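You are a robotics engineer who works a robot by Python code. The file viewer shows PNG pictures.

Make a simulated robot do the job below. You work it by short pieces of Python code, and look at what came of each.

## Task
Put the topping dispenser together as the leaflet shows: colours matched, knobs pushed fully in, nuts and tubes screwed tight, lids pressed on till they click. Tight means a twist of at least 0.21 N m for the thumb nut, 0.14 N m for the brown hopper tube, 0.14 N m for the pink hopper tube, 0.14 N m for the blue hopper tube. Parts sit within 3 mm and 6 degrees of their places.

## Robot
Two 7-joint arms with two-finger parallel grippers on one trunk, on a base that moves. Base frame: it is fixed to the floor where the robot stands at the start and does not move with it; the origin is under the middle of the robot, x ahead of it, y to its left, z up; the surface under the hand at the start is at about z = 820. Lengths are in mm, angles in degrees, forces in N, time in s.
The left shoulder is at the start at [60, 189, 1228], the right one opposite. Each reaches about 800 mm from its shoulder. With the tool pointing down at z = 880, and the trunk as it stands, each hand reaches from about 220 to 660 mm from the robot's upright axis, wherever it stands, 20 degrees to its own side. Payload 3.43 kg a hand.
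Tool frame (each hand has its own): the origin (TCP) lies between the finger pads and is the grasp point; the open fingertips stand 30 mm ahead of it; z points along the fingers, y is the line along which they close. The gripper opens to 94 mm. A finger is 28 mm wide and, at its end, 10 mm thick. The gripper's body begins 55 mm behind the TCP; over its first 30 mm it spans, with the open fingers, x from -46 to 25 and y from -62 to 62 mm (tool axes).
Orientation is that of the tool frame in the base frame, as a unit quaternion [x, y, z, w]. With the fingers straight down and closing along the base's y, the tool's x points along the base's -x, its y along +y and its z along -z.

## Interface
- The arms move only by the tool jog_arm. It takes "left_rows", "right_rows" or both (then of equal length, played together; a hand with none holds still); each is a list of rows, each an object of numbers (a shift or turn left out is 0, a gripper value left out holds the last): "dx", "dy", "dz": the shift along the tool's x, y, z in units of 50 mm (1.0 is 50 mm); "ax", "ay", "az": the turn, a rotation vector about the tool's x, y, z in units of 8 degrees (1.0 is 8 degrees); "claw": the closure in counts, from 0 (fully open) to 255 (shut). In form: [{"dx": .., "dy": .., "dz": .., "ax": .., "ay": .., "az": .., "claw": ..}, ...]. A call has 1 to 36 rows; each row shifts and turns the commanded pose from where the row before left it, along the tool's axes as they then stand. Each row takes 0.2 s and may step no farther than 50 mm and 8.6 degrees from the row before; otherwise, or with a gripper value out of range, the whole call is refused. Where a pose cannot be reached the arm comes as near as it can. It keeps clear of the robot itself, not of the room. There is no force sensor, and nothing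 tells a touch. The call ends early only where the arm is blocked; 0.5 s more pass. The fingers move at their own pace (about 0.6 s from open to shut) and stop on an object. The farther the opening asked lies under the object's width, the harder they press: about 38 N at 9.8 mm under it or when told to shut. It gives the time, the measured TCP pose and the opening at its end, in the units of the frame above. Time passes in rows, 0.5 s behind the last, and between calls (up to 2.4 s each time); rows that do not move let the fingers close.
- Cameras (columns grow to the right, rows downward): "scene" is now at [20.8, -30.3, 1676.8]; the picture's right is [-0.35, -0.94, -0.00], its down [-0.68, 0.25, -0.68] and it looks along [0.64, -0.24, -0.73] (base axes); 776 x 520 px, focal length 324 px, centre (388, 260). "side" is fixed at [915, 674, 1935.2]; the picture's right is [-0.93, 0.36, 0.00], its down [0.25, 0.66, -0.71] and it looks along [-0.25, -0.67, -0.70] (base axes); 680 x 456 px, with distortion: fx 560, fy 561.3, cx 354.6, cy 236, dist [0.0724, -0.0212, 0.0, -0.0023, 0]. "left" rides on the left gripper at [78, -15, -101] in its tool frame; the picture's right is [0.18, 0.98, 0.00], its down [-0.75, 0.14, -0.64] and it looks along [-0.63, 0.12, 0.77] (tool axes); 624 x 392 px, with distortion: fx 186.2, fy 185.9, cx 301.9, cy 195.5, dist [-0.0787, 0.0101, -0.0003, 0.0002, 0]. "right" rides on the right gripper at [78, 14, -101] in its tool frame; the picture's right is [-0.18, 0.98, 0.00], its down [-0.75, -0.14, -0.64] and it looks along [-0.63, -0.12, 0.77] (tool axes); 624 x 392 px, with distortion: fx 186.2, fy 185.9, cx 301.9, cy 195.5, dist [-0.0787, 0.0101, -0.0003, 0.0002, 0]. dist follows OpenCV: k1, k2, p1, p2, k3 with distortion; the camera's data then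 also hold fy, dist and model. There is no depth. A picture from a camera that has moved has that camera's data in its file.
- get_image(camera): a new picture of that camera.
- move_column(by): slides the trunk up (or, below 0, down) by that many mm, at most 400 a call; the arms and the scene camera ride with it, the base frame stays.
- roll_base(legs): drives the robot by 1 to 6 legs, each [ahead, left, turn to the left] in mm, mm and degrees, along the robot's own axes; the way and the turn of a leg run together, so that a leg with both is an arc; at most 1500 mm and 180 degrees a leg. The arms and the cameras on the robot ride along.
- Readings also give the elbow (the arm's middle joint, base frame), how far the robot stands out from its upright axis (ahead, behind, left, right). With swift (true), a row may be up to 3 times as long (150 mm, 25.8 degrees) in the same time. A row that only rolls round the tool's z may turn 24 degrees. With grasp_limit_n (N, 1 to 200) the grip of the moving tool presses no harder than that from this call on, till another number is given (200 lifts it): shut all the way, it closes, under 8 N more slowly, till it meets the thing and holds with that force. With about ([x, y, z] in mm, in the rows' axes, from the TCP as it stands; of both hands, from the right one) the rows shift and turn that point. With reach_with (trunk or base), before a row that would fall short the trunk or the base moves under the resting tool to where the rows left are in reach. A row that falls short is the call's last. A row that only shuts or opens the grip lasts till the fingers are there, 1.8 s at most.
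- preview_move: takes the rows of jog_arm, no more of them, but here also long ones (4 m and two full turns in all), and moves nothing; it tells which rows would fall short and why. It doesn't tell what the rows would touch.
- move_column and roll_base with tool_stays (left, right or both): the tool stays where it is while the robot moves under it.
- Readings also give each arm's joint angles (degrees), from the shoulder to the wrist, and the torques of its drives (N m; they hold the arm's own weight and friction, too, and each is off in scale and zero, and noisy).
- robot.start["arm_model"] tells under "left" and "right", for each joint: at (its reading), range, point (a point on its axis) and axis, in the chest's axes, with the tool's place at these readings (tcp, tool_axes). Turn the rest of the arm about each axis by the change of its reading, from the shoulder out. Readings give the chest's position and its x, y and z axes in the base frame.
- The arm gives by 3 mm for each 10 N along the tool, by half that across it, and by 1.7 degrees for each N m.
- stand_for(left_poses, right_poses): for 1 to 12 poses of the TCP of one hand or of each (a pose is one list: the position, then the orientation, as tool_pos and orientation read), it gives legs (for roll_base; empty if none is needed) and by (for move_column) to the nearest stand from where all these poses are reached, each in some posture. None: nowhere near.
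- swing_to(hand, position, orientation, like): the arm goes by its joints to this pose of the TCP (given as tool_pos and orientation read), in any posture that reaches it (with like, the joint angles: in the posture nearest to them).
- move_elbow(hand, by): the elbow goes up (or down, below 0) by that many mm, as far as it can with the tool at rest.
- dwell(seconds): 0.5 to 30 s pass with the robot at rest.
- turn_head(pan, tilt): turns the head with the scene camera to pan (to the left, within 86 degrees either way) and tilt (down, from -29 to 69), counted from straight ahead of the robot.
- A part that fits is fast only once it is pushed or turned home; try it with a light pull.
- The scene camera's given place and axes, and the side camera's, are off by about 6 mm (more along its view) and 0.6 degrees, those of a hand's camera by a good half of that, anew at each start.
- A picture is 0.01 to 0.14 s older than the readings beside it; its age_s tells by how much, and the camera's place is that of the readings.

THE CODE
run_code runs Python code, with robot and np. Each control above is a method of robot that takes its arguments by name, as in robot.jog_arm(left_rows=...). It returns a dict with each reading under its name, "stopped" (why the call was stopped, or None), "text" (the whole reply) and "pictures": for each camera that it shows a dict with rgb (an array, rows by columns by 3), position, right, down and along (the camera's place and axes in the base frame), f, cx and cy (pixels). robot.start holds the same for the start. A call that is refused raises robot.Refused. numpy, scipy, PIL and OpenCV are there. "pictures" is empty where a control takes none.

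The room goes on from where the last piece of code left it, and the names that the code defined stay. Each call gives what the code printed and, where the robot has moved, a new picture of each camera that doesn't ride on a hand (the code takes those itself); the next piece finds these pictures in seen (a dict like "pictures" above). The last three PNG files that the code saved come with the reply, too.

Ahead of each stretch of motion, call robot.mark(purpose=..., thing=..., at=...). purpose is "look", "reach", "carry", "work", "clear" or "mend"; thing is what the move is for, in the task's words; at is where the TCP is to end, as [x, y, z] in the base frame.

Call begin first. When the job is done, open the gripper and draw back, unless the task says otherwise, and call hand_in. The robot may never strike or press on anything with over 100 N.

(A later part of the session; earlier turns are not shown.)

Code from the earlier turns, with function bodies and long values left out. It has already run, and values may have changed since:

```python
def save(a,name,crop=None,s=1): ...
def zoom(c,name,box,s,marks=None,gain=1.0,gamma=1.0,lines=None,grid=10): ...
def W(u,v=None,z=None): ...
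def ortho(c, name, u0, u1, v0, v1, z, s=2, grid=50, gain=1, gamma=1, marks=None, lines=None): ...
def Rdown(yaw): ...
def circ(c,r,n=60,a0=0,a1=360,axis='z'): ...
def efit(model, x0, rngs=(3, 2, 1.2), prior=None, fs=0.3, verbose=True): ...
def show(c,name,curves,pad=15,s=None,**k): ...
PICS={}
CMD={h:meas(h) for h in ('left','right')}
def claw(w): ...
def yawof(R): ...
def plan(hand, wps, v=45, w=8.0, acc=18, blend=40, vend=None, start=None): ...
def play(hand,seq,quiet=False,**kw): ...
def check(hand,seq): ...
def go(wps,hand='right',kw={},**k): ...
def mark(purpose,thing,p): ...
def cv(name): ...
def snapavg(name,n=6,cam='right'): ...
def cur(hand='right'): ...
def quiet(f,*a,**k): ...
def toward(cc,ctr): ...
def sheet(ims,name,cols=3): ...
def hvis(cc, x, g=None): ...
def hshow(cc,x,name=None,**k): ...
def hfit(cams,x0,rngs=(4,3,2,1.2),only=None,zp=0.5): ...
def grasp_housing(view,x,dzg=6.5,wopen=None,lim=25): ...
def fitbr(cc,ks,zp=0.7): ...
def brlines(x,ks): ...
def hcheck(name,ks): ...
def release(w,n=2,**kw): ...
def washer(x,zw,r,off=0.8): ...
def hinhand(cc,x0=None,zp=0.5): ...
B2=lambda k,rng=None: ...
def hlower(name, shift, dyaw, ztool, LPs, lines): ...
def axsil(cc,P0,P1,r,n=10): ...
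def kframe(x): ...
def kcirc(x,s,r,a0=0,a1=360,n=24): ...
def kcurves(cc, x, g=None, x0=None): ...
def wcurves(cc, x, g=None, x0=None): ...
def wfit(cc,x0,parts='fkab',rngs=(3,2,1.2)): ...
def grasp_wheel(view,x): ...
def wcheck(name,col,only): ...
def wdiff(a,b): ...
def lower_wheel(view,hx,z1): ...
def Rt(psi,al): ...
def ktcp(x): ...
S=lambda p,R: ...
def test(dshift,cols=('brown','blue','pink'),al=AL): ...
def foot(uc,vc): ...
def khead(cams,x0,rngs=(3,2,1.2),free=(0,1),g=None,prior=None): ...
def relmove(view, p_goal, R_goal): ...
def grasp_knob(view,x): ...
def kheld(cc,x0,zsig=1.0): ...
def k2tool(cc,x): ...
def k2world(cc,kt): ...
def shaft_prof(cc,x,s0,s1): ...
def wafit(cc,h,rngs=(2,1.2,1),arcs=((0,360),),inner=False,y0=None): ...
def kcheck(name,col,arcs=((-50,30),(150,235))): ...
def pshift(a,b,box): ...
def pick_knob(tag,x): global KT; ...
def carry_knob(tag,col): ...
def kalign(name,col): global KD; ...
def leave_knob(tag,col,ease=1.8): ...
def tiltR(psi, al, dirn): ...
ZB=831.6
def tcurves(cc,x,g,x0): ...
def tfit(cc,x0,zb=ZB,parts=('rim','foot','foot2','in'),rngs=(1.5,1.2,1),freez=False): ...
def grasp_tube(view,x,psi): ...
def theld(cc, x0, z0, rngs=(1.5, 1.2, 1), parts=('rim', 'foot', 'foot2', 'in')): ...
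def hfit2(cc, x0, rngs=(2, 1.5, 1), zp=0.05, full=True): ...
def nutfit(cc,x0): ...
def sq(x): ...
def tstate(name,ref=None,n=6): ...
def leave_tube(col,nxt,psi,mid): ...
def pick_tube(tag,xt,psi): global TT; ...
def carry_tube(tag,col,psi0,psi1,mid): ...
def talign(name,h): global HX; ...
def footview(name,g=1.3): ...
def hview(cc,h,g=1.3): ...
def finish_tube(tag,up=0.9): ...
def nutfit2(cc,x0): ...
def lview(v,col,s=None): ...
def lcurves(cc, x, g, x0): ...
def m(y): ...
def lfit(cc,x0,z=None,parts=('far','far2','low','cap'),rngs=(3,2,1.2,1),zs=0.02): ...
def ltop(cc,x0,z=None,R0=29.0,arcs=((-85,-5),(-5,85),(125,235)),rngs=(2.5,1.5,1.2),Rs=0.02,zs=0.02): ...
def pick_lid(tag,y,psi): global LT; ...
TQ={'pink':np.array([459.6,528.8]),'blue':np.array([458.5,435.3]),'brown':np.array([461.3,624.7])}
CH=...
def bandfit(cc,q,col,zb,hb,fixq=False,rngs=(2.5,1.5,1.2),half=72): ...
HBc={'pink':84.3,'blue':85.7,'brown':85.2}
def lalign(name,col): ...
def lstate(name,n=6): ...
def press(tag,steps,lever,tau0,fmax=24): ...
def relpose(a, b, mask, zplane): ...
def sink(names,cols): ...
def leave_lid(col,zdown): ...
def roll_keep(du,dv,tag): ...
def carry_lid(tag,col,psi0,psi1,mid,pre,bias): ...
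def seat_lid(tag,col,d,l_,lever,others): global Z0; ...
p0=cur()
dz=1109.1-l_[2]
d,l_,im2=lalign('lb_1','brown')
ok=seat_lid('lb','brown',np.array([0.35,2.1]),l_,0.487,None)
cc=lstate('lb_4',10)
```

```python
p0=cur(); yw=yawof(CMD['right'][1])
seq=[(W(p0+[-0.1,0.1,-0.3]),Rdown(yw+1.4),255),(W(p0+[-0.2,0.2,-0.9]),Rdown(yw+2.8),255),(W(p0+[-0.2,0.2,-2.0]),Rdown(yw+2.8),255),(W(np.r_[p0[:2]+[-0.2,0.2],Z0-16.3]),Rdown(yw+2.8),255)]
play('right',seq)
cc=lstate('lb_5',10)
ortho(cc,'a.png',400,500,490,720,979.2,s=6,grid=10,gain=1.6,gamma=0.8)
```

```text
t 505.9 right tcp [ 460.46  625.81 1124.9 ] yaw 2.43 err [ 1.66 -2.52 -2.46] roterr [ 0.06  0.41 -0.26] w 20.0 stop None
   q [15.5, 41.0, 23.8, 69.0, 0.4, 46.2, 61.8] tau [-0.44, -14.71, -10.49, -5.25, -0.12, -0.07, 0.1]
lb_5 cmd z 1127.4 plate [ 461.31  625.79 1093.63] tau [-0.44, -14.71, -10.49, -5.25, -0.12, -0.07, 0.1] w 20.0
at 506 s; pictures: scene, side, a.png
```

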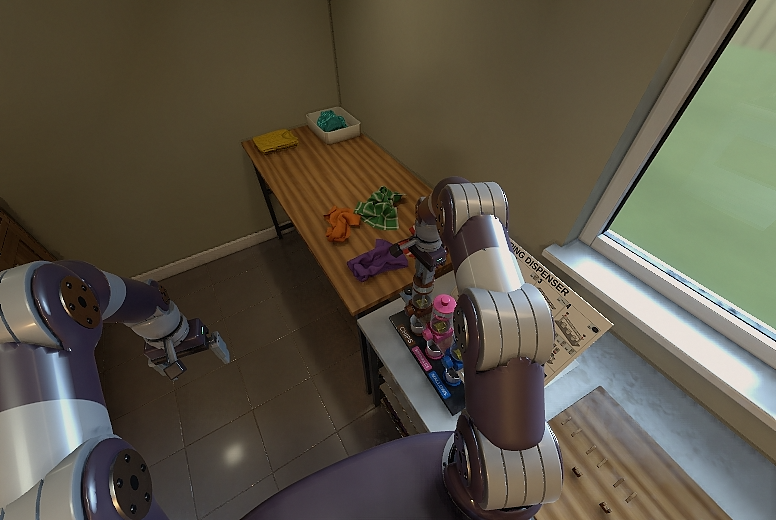

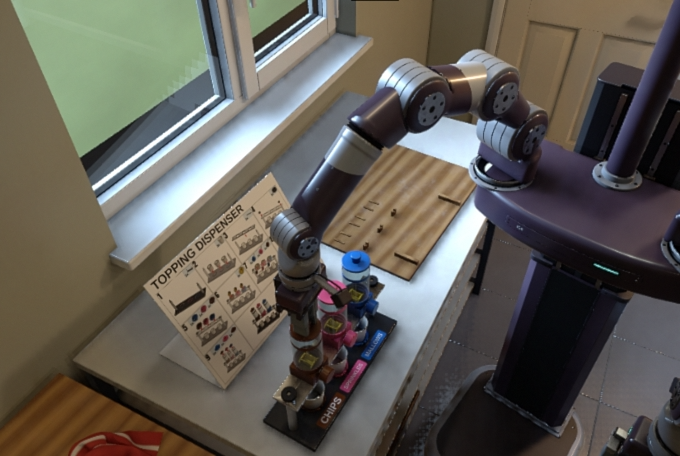

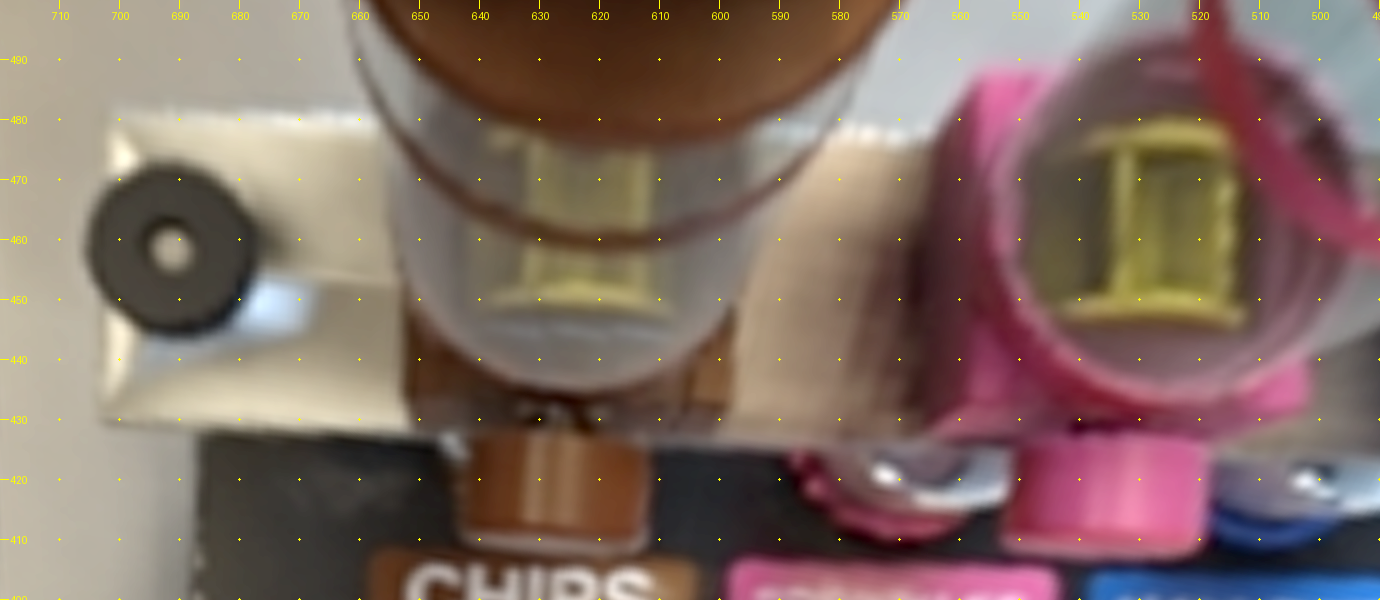

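```python
p0=cur(); R=CMD['right'][1]; fin=np.array([340,520,1190.]); mark('clear','brown lid',fin)
seq=[(W(p0),R,claw(40))]*2
play('right',seq,quiet=True)
seq=plan('right',[(np.r_[p0[:2],1180],None,60),(fin,0,94)],blend=[16],vend=14)
t=check('right',seq); print(t)
if 'every' in t: play('right',seq)
snapavg('fin',12); cc=cv('fin'); sd=snapavg('fins',10,'side'); sc=snapavg('finc',6,'scene')
save(cc,'a.png',s=2); zoom(sd,'b.png',(255,240,405,455),4.5,gamma=0.7); zoom(sc,'c.png',(385,270,500,420),6,gamma=0.7)
```

```text
every row is in reach
t 508.9 right tcp [ 341.53  516.61 1189.5 ] yaw -0.08 err [ 1.53 -3.39 -0.5 ] roterr [ 0.    0.   -0.08] w 92.2 stop None
   q [5.1, 7.4, 33.6, 102.8, 0.1, 36.1, 75.1] tau [-0.57, -9.42, -8.41, -3.99, -0.12, -0.07, 0.06]
at 509 s; pictures: scene, side, a.png, b.png, c.png
```

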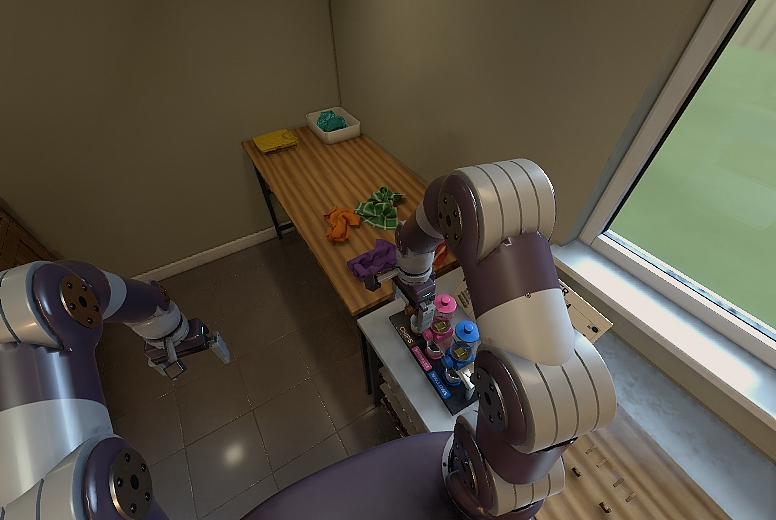

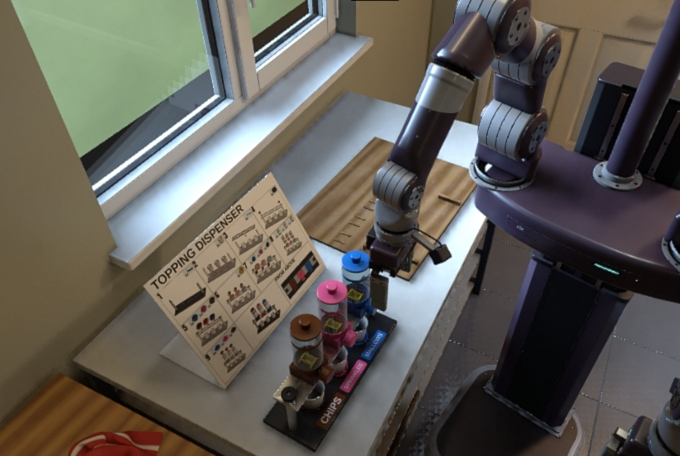

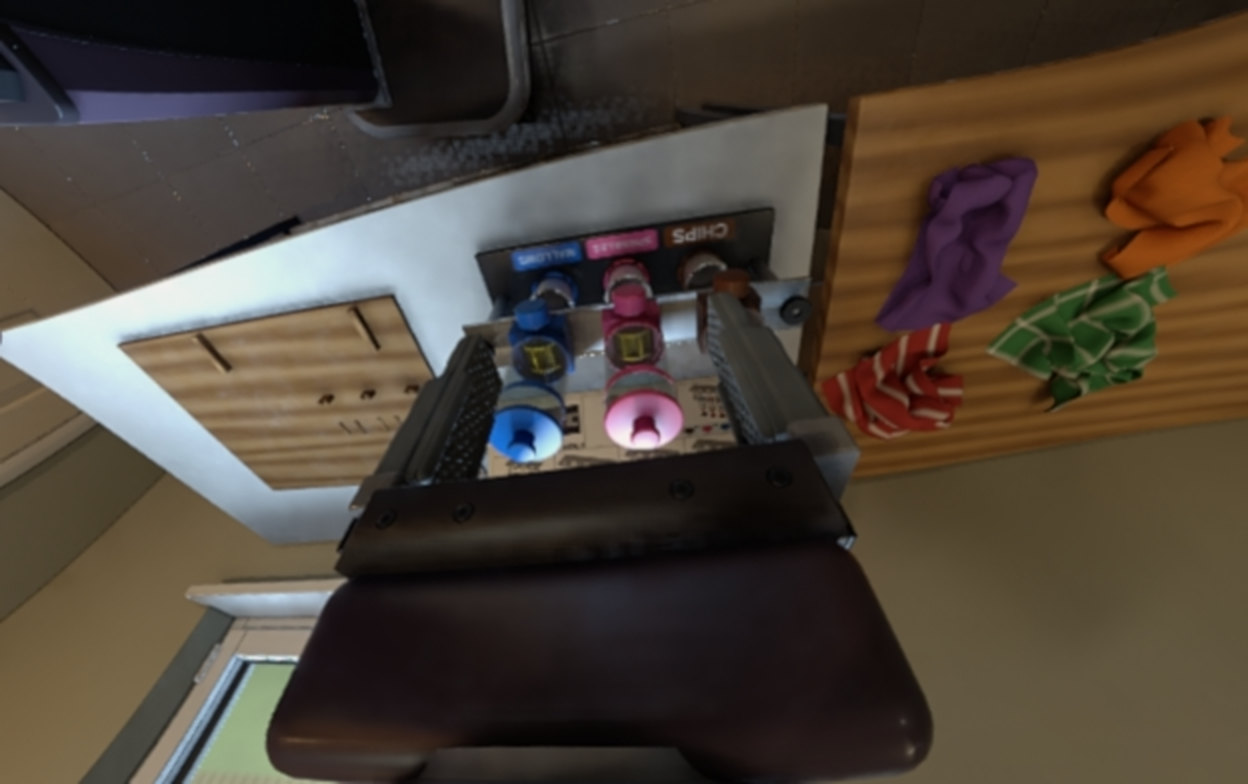

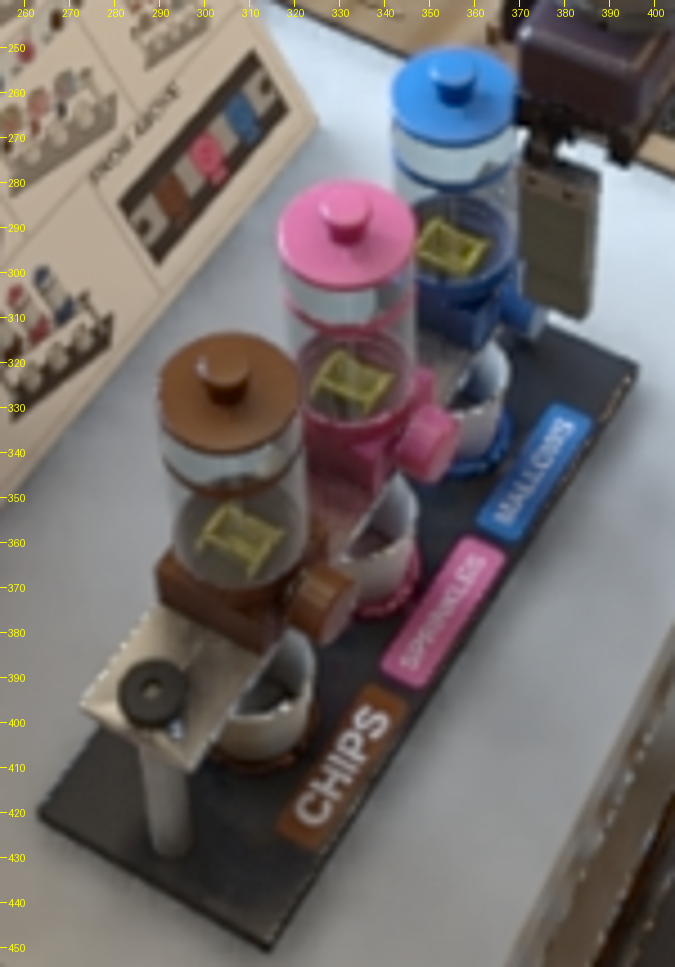

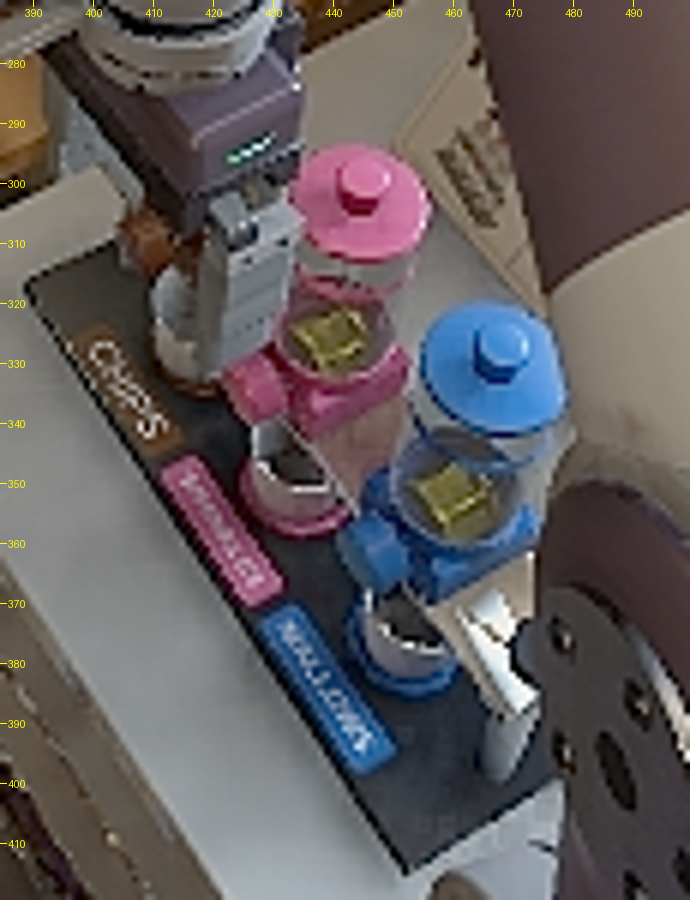

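```python
ims=[]
def depth(view,col,dz=0):
    cc=cv(view); q=TQ[col].copy()
    l_=None; an=toward(cc,q)
    y2,E=quiet(efit,lambda y:[(cc,circ((y[0],y[1],979.2+12.4+dz),29.4,24,an-60,an+60),{})],q+(np.array([-1.5,0.7]) if view=='ll_4' else 0),rngs=(1.5,1.2,1),prior=[9,9])
    x=quiet(khead,[cc],[y2[0]-33.7,y2[1]+0.8,970.5+dz,-1.3,0],free=(0,1),rngs=(2,1.5,1.2))
    print(view,col,'tube axis',y2,'knob inner face',x[:2],'distance %.1f (fully in: 33.7)'%np.linalg.norm(y2-x[:2]),'dir %.1f'%np.degrees(np.arctan2(y2[1]-x[1],y2[0]-x[0])))
    ims.append(show(cc,None,list(kcurves(cc,x).values())[:2]+list(kcurves(cc,x).values())[4:]+[circ((y2[0],y2[1],991.6+dz),29.4,24,an-60,an+60)],pad=6,s=7 if view!='fin' else 11,gamma=0.6))
depth('lb_5','brown'); depth('lb_5','pink'); depth('ll_4','blue',2); depth('fin','pink'); depth('fin','blue'); depth('tp_6','brown')
sheet(ims,'a.png',3)
# lids, from the side camera: top-face centres along the row
sd=PICS['fins']; zs=[]
for col in ['blue','pink','brown']:
    q=TQ[col]; y,E=quiet(efit,lambda y:[(sd,circ((y[0],y[1],1094.0),29.8,50),{})],q,rngs=(5,4,3,2,1.2),prior=[20,20]); print(col,y); zs.append(y)
print('off the straight row',zs[1]-(zs[0]+zs[2])/2)
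cc=cv('fin'); ortho(cc,'b.png',370,520,330,730,840,s=3.5,grid=0,gain=1.6,gamma=0.7)
```

```text
lb_5 brown tube axis [461.38 624.9 ] knob inner face [426.81 626.96] distance 34.6 (fully in: 33.7) dir -3.4
lb_5 pink tube axis [459.43 529.48] knob inner face [425.93 532.22] distance 33.6 (fully in: 33.7) dir -4.7
ll_4 blue tube axis [457.26 435.35] knob inner face [423.3  435.92] distance 34.0 (fully in: 33.7) dir -0.9
fin pink tube axis [458.79 528.78] knob inner face [425.48 530.3 ] distance 33.3 (fully in: 33.7) dir -2.6
fin blue tube axis [456.13 434.67] knob inner face [422.64 435.29] distance 33.5 (fully in: 33.7) dir -1.1
tp_6 brown tube axis [459.24 624.32] knob inner face [426.76 627.02] distance 32.6 (fully in: 33.7) dir -4.7
blue [456.83 443.93]
pink [461.02 535.89]
brown [460.81 632.53]
off the straight row [ 2.2  -2.34]
at 509 s; pictures: a.png, b.png
```

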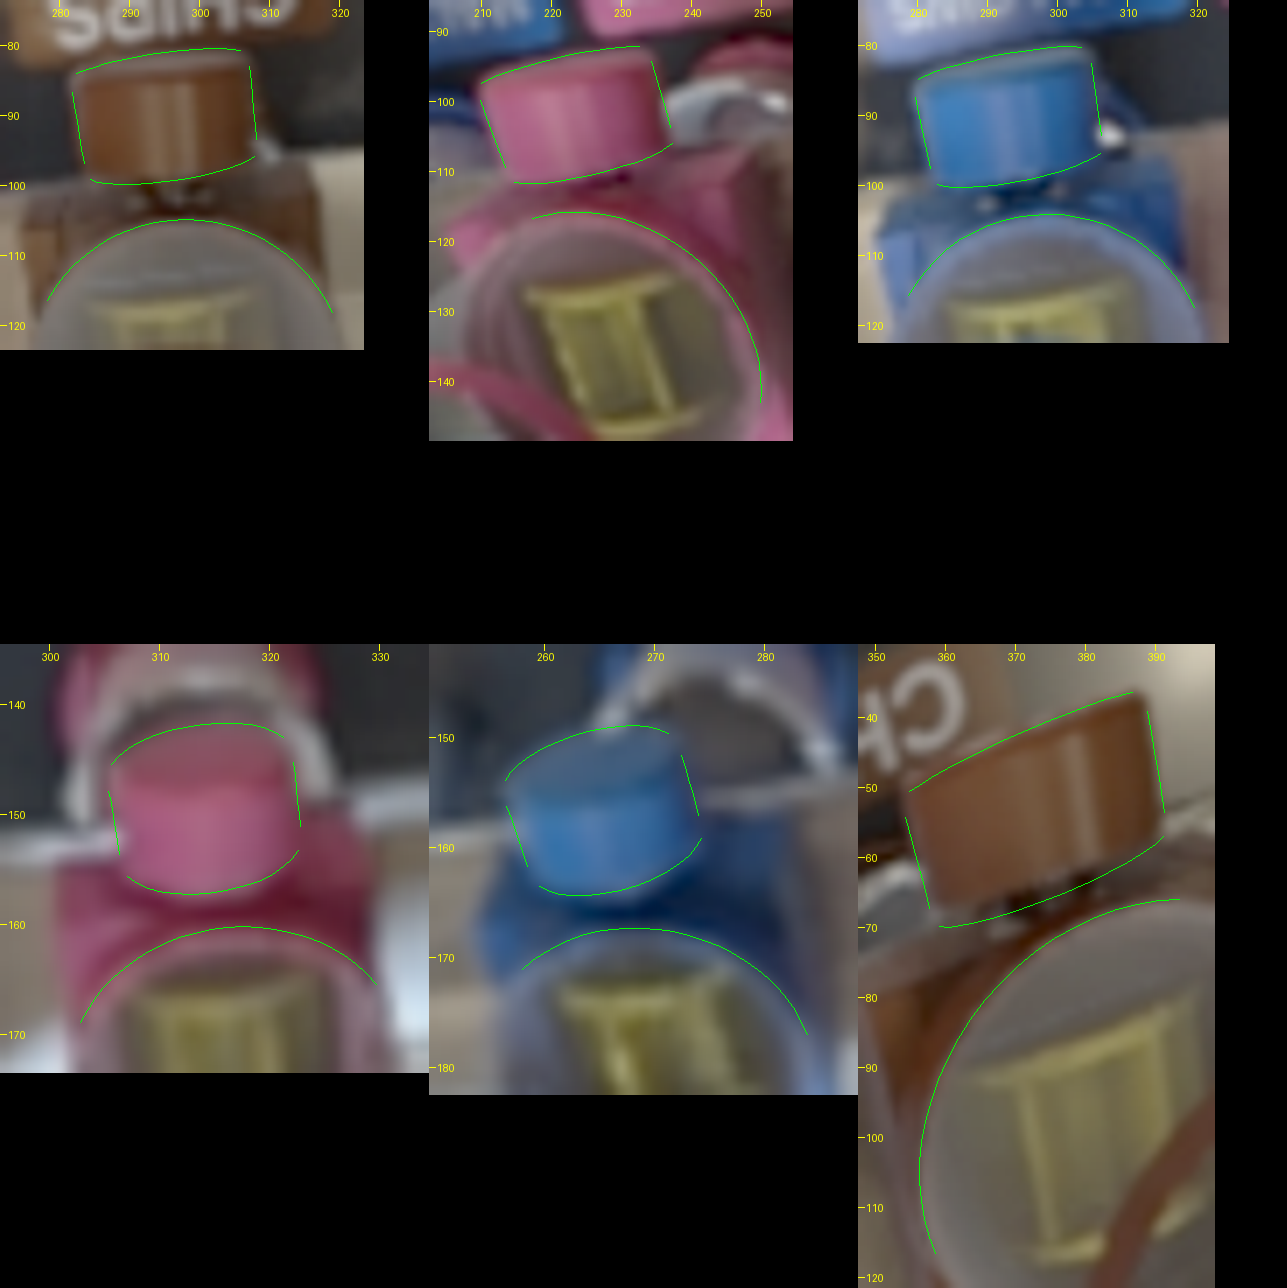

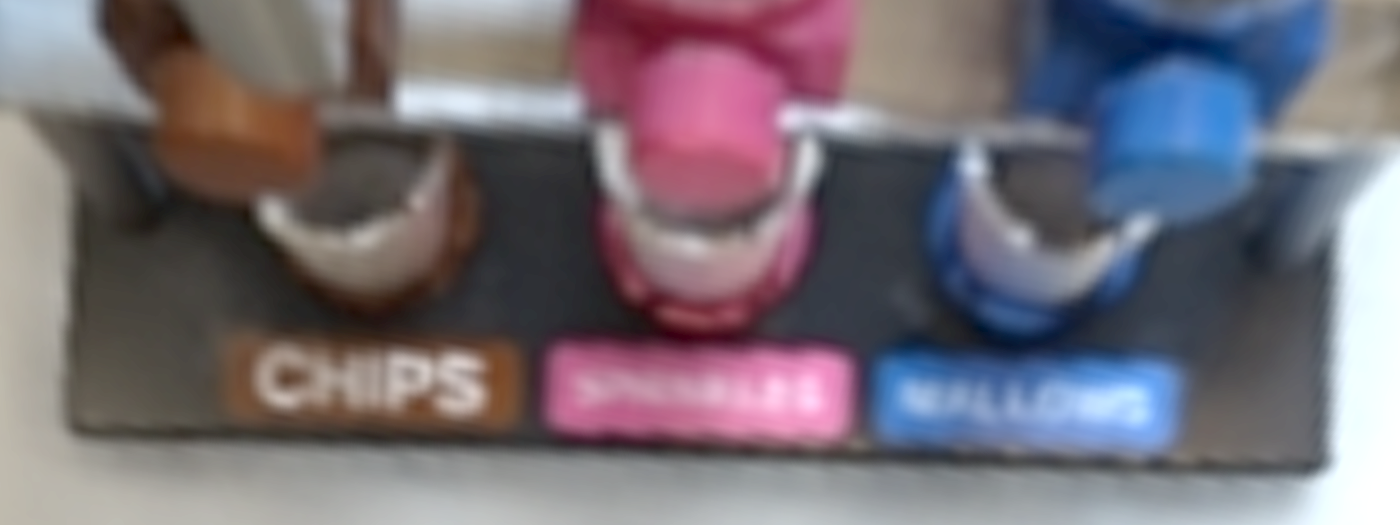

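```python
ims=[]
def stack(view,col,q):
    cc=cv(view); an=toward(cc,q)
    yf,E=quiet(efit,lambda y:[(cc,circ((y[0],y[1],991.6),29.4,24,an-60,an+60),{})],q,rngs=(1.5,1.2,1),prior=[9,9])
    f=lambda y:[circ((y[0],y[1],y[2]),29.7,30,an+95,an+265),circ((y[0],y[1],y[2]-4.5),29.7,24,an-70,an+70)]
    yt,E=quiet(efit,lambda y:[(cc,P,{}) for P in f(y)],np.r_[q,1094.2],rngs=(3,2,1.2,1),prior=[9,9,0.02])
    yz,E=quiet(efit,lambda y:[(cc,P,{}) for P in f(y)],yt,rngs=(1.2,1),prior=[9,9,6])
    print(view,col,'foot',yf,'lid',yt,'lean',yt[:2]-yf,'free z',yz)
    ims.append(show(cc,None,f(yt)+[circ((*yf,991.6),29.4,24,an-60,an+60)],pad=6,s=5,gamma=0.7))
for v,col,q in [('fin','pink',[458.8,528.8]),('fin','blue',[456.1,434.7]),('mv2_b','pink',[459,529]),('lb_5','pink',[459.4,529.5]),('mv1_b','pink',[459.4,529.5])]:
    try: stack(v,col,np.array(q))
    except Exception as e: print(v,e)
sheet([i.resize((min(i.width,520),int(i.height*min(i.width,520)/i.width))) for i in ims],'a.png',3)
sd=PICS['fins']
show(sd,'b.png',[circ((*z_,1094.0),29.8) for z_ in zs],pad=6,s=8,gamma=0.7)
```

```text
fin pink foot [458.75 528.52] lid [ 462.91  528.66 1094.2 ] lean [4.17 0.14] free z [ 471.99  528.3  1083.73]
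fin blue foot [456.14 434.65] lid [ 457.09  432.68 1094.2 ] lean [ 0.95 -1.97] free z [ 453.01  433.94 1097.88]
mv2_b pink foot [458.94 528.65] lid [ 460.26  526.7  1094.2 ] lean [ 1.32 -1.95] free z [ 462.62  523.47 1087.19]
lb_5 pink foot [459.43 529.45] lid [ 461.54  527.12 1094.2 ] lean [ 2.11 -2.34] free z [ 460.44  528.84 1096.89]
mv1_b pink foot [460.67 531.51] lid [ 460.59  528.83 1094.2 ] lean [-0.09 -2.67] free z [ 460.32  528.44 1094.76]
at 509 s; pictures: a.png, b.png
```

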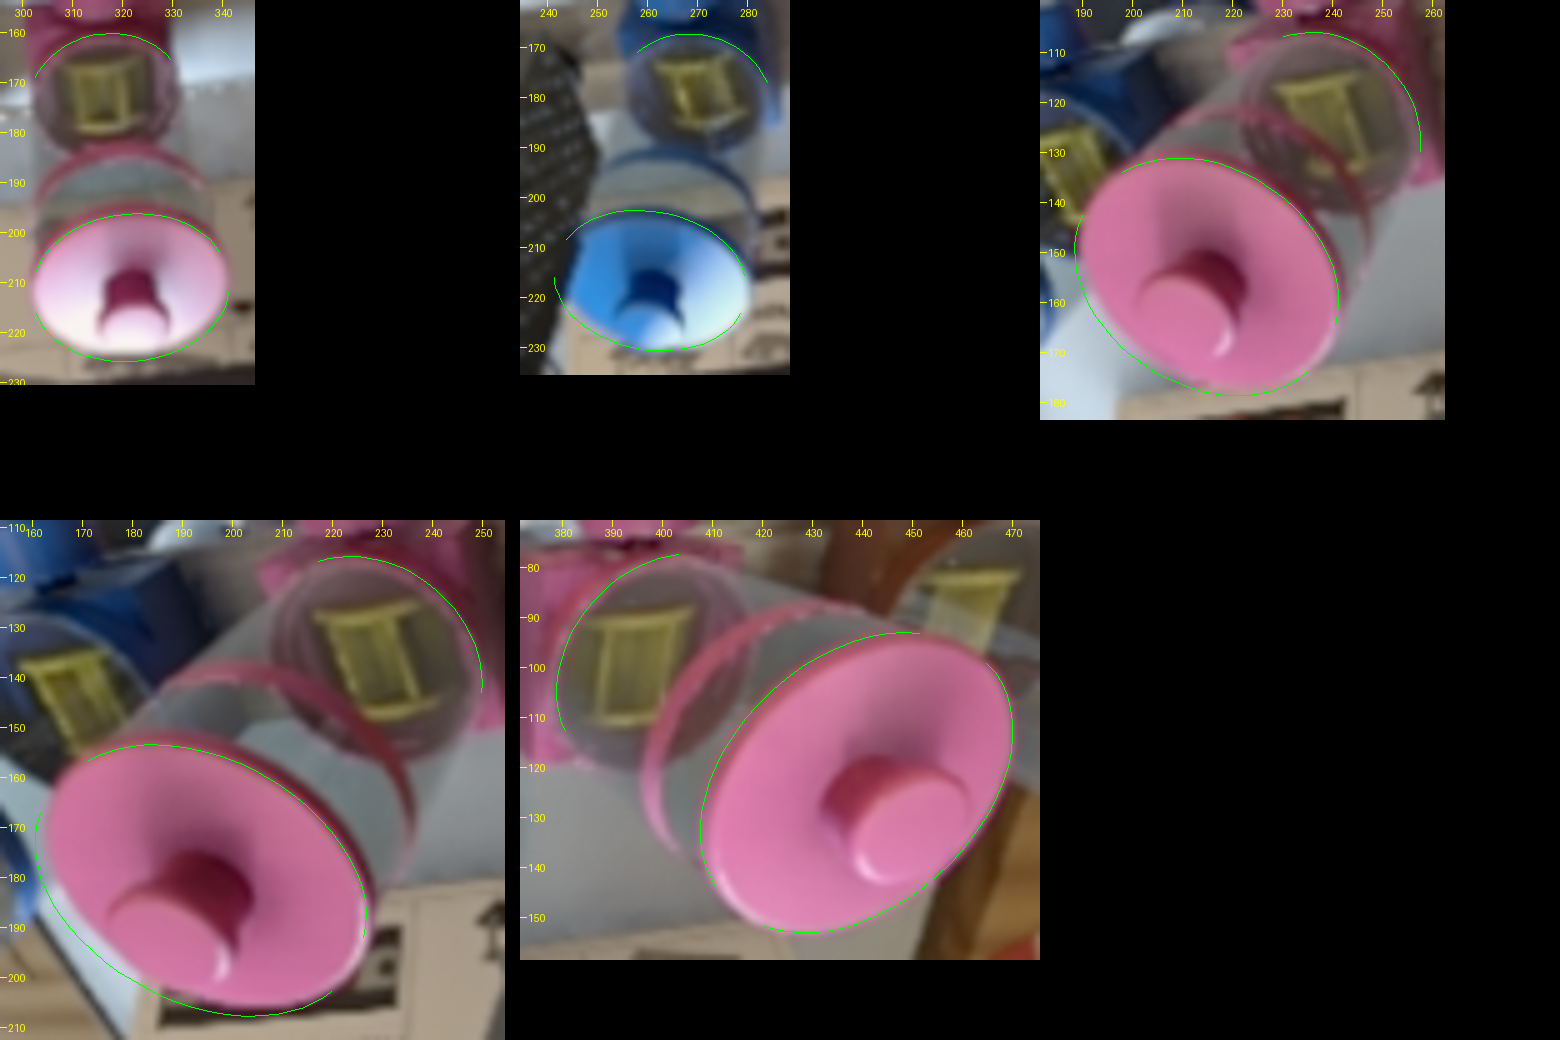

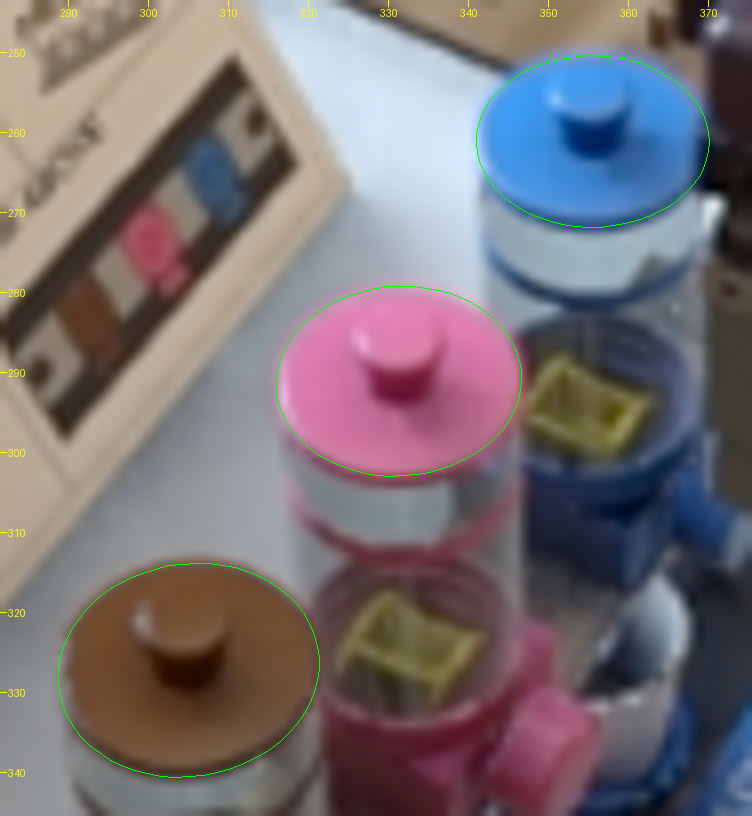

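```python
def vprof(name,x0,x1,y0,y1,ch):
    a=PICS[name]['rgb'][y0:y1,x0:x1].astype(float).mean(1)@np.array(ch,float); a=a-np.linspace(a[0],a[-1],len(a)); a=np.clip(a,0,None)
    return (a*np.arange(y0,y1)).sum()/a.sum()
for n in ['tl_dones','lp_1s','lp_3s','lp_4s','ll_4s','fins']:
    print(n,'pink band row %.2f'%vprof(n,329,335,307,317,[1,-1,0]),'blue band row %.2f'%vprof(n,353,358,276,284,[-1,0,1]))
for nm,box in [('pink housing',(322,332,358,350)),('brown housing',(288,364,318,388)),('nut',(276,384,304,406))]: print(nm,pshift('tl_dones','fins',box))
sheet([zoom(PICS[n],None,(280,245,385,395),5.5,gamma=0.7) for n in ('tl_dones','fins')],'a.png')
```

```text
tl_dones pink band row 313.03 blue band row 280.07
lp_1s pink band row 313.09 blue band row 279.70
lp_3s pink band row 313.20 blue band row 279.96
lp_4s pink band row 312.46 blue band row 279.89
ll_4s pink band row 313.13 blue band row 279.61
fins pink band row 313.15 blue band row 279.82
pink housing (array([-0.01, -0.05], dtype=float32), 0.952)
brown housing (array([ 0.54, -0.08], dtype=float32), 0.932)
nut (array([0.24, 0.16], dtype=float32), 0.916)
at 509 s; pictures: a.png
```

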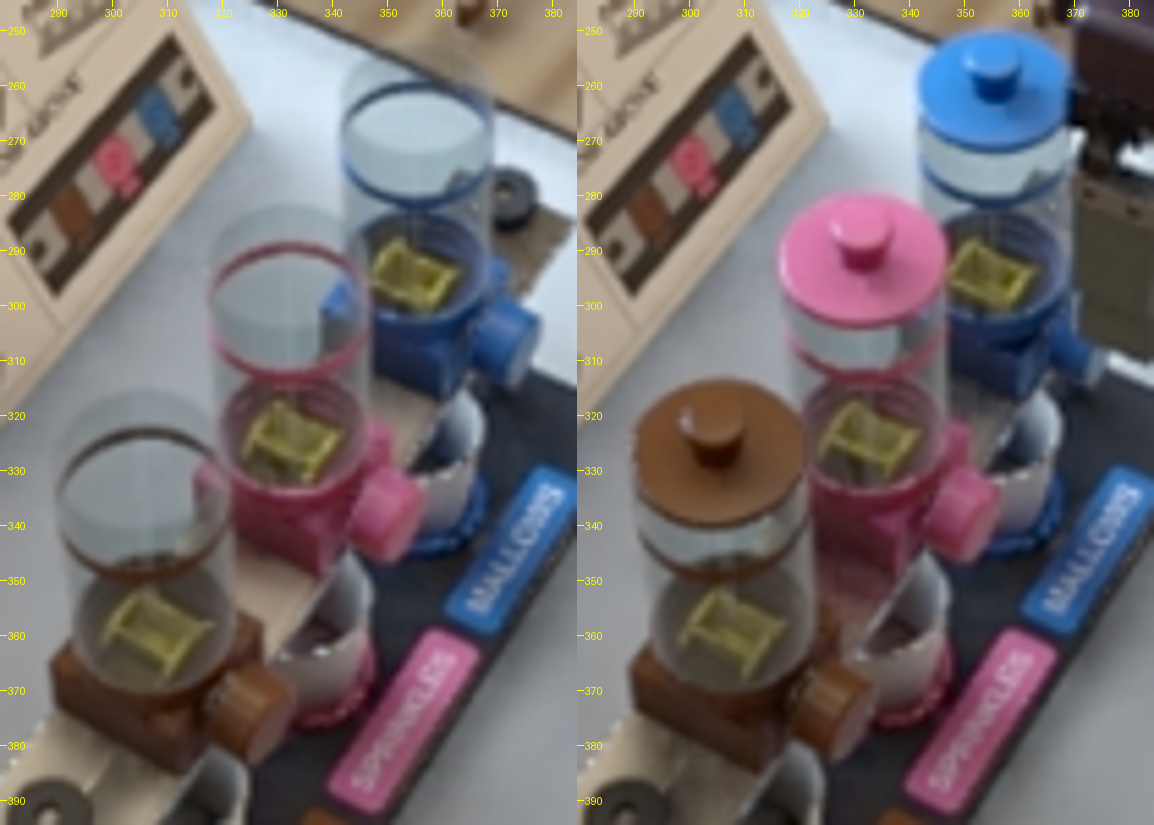

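Request:
hand_in()

```text
Handed in.
```

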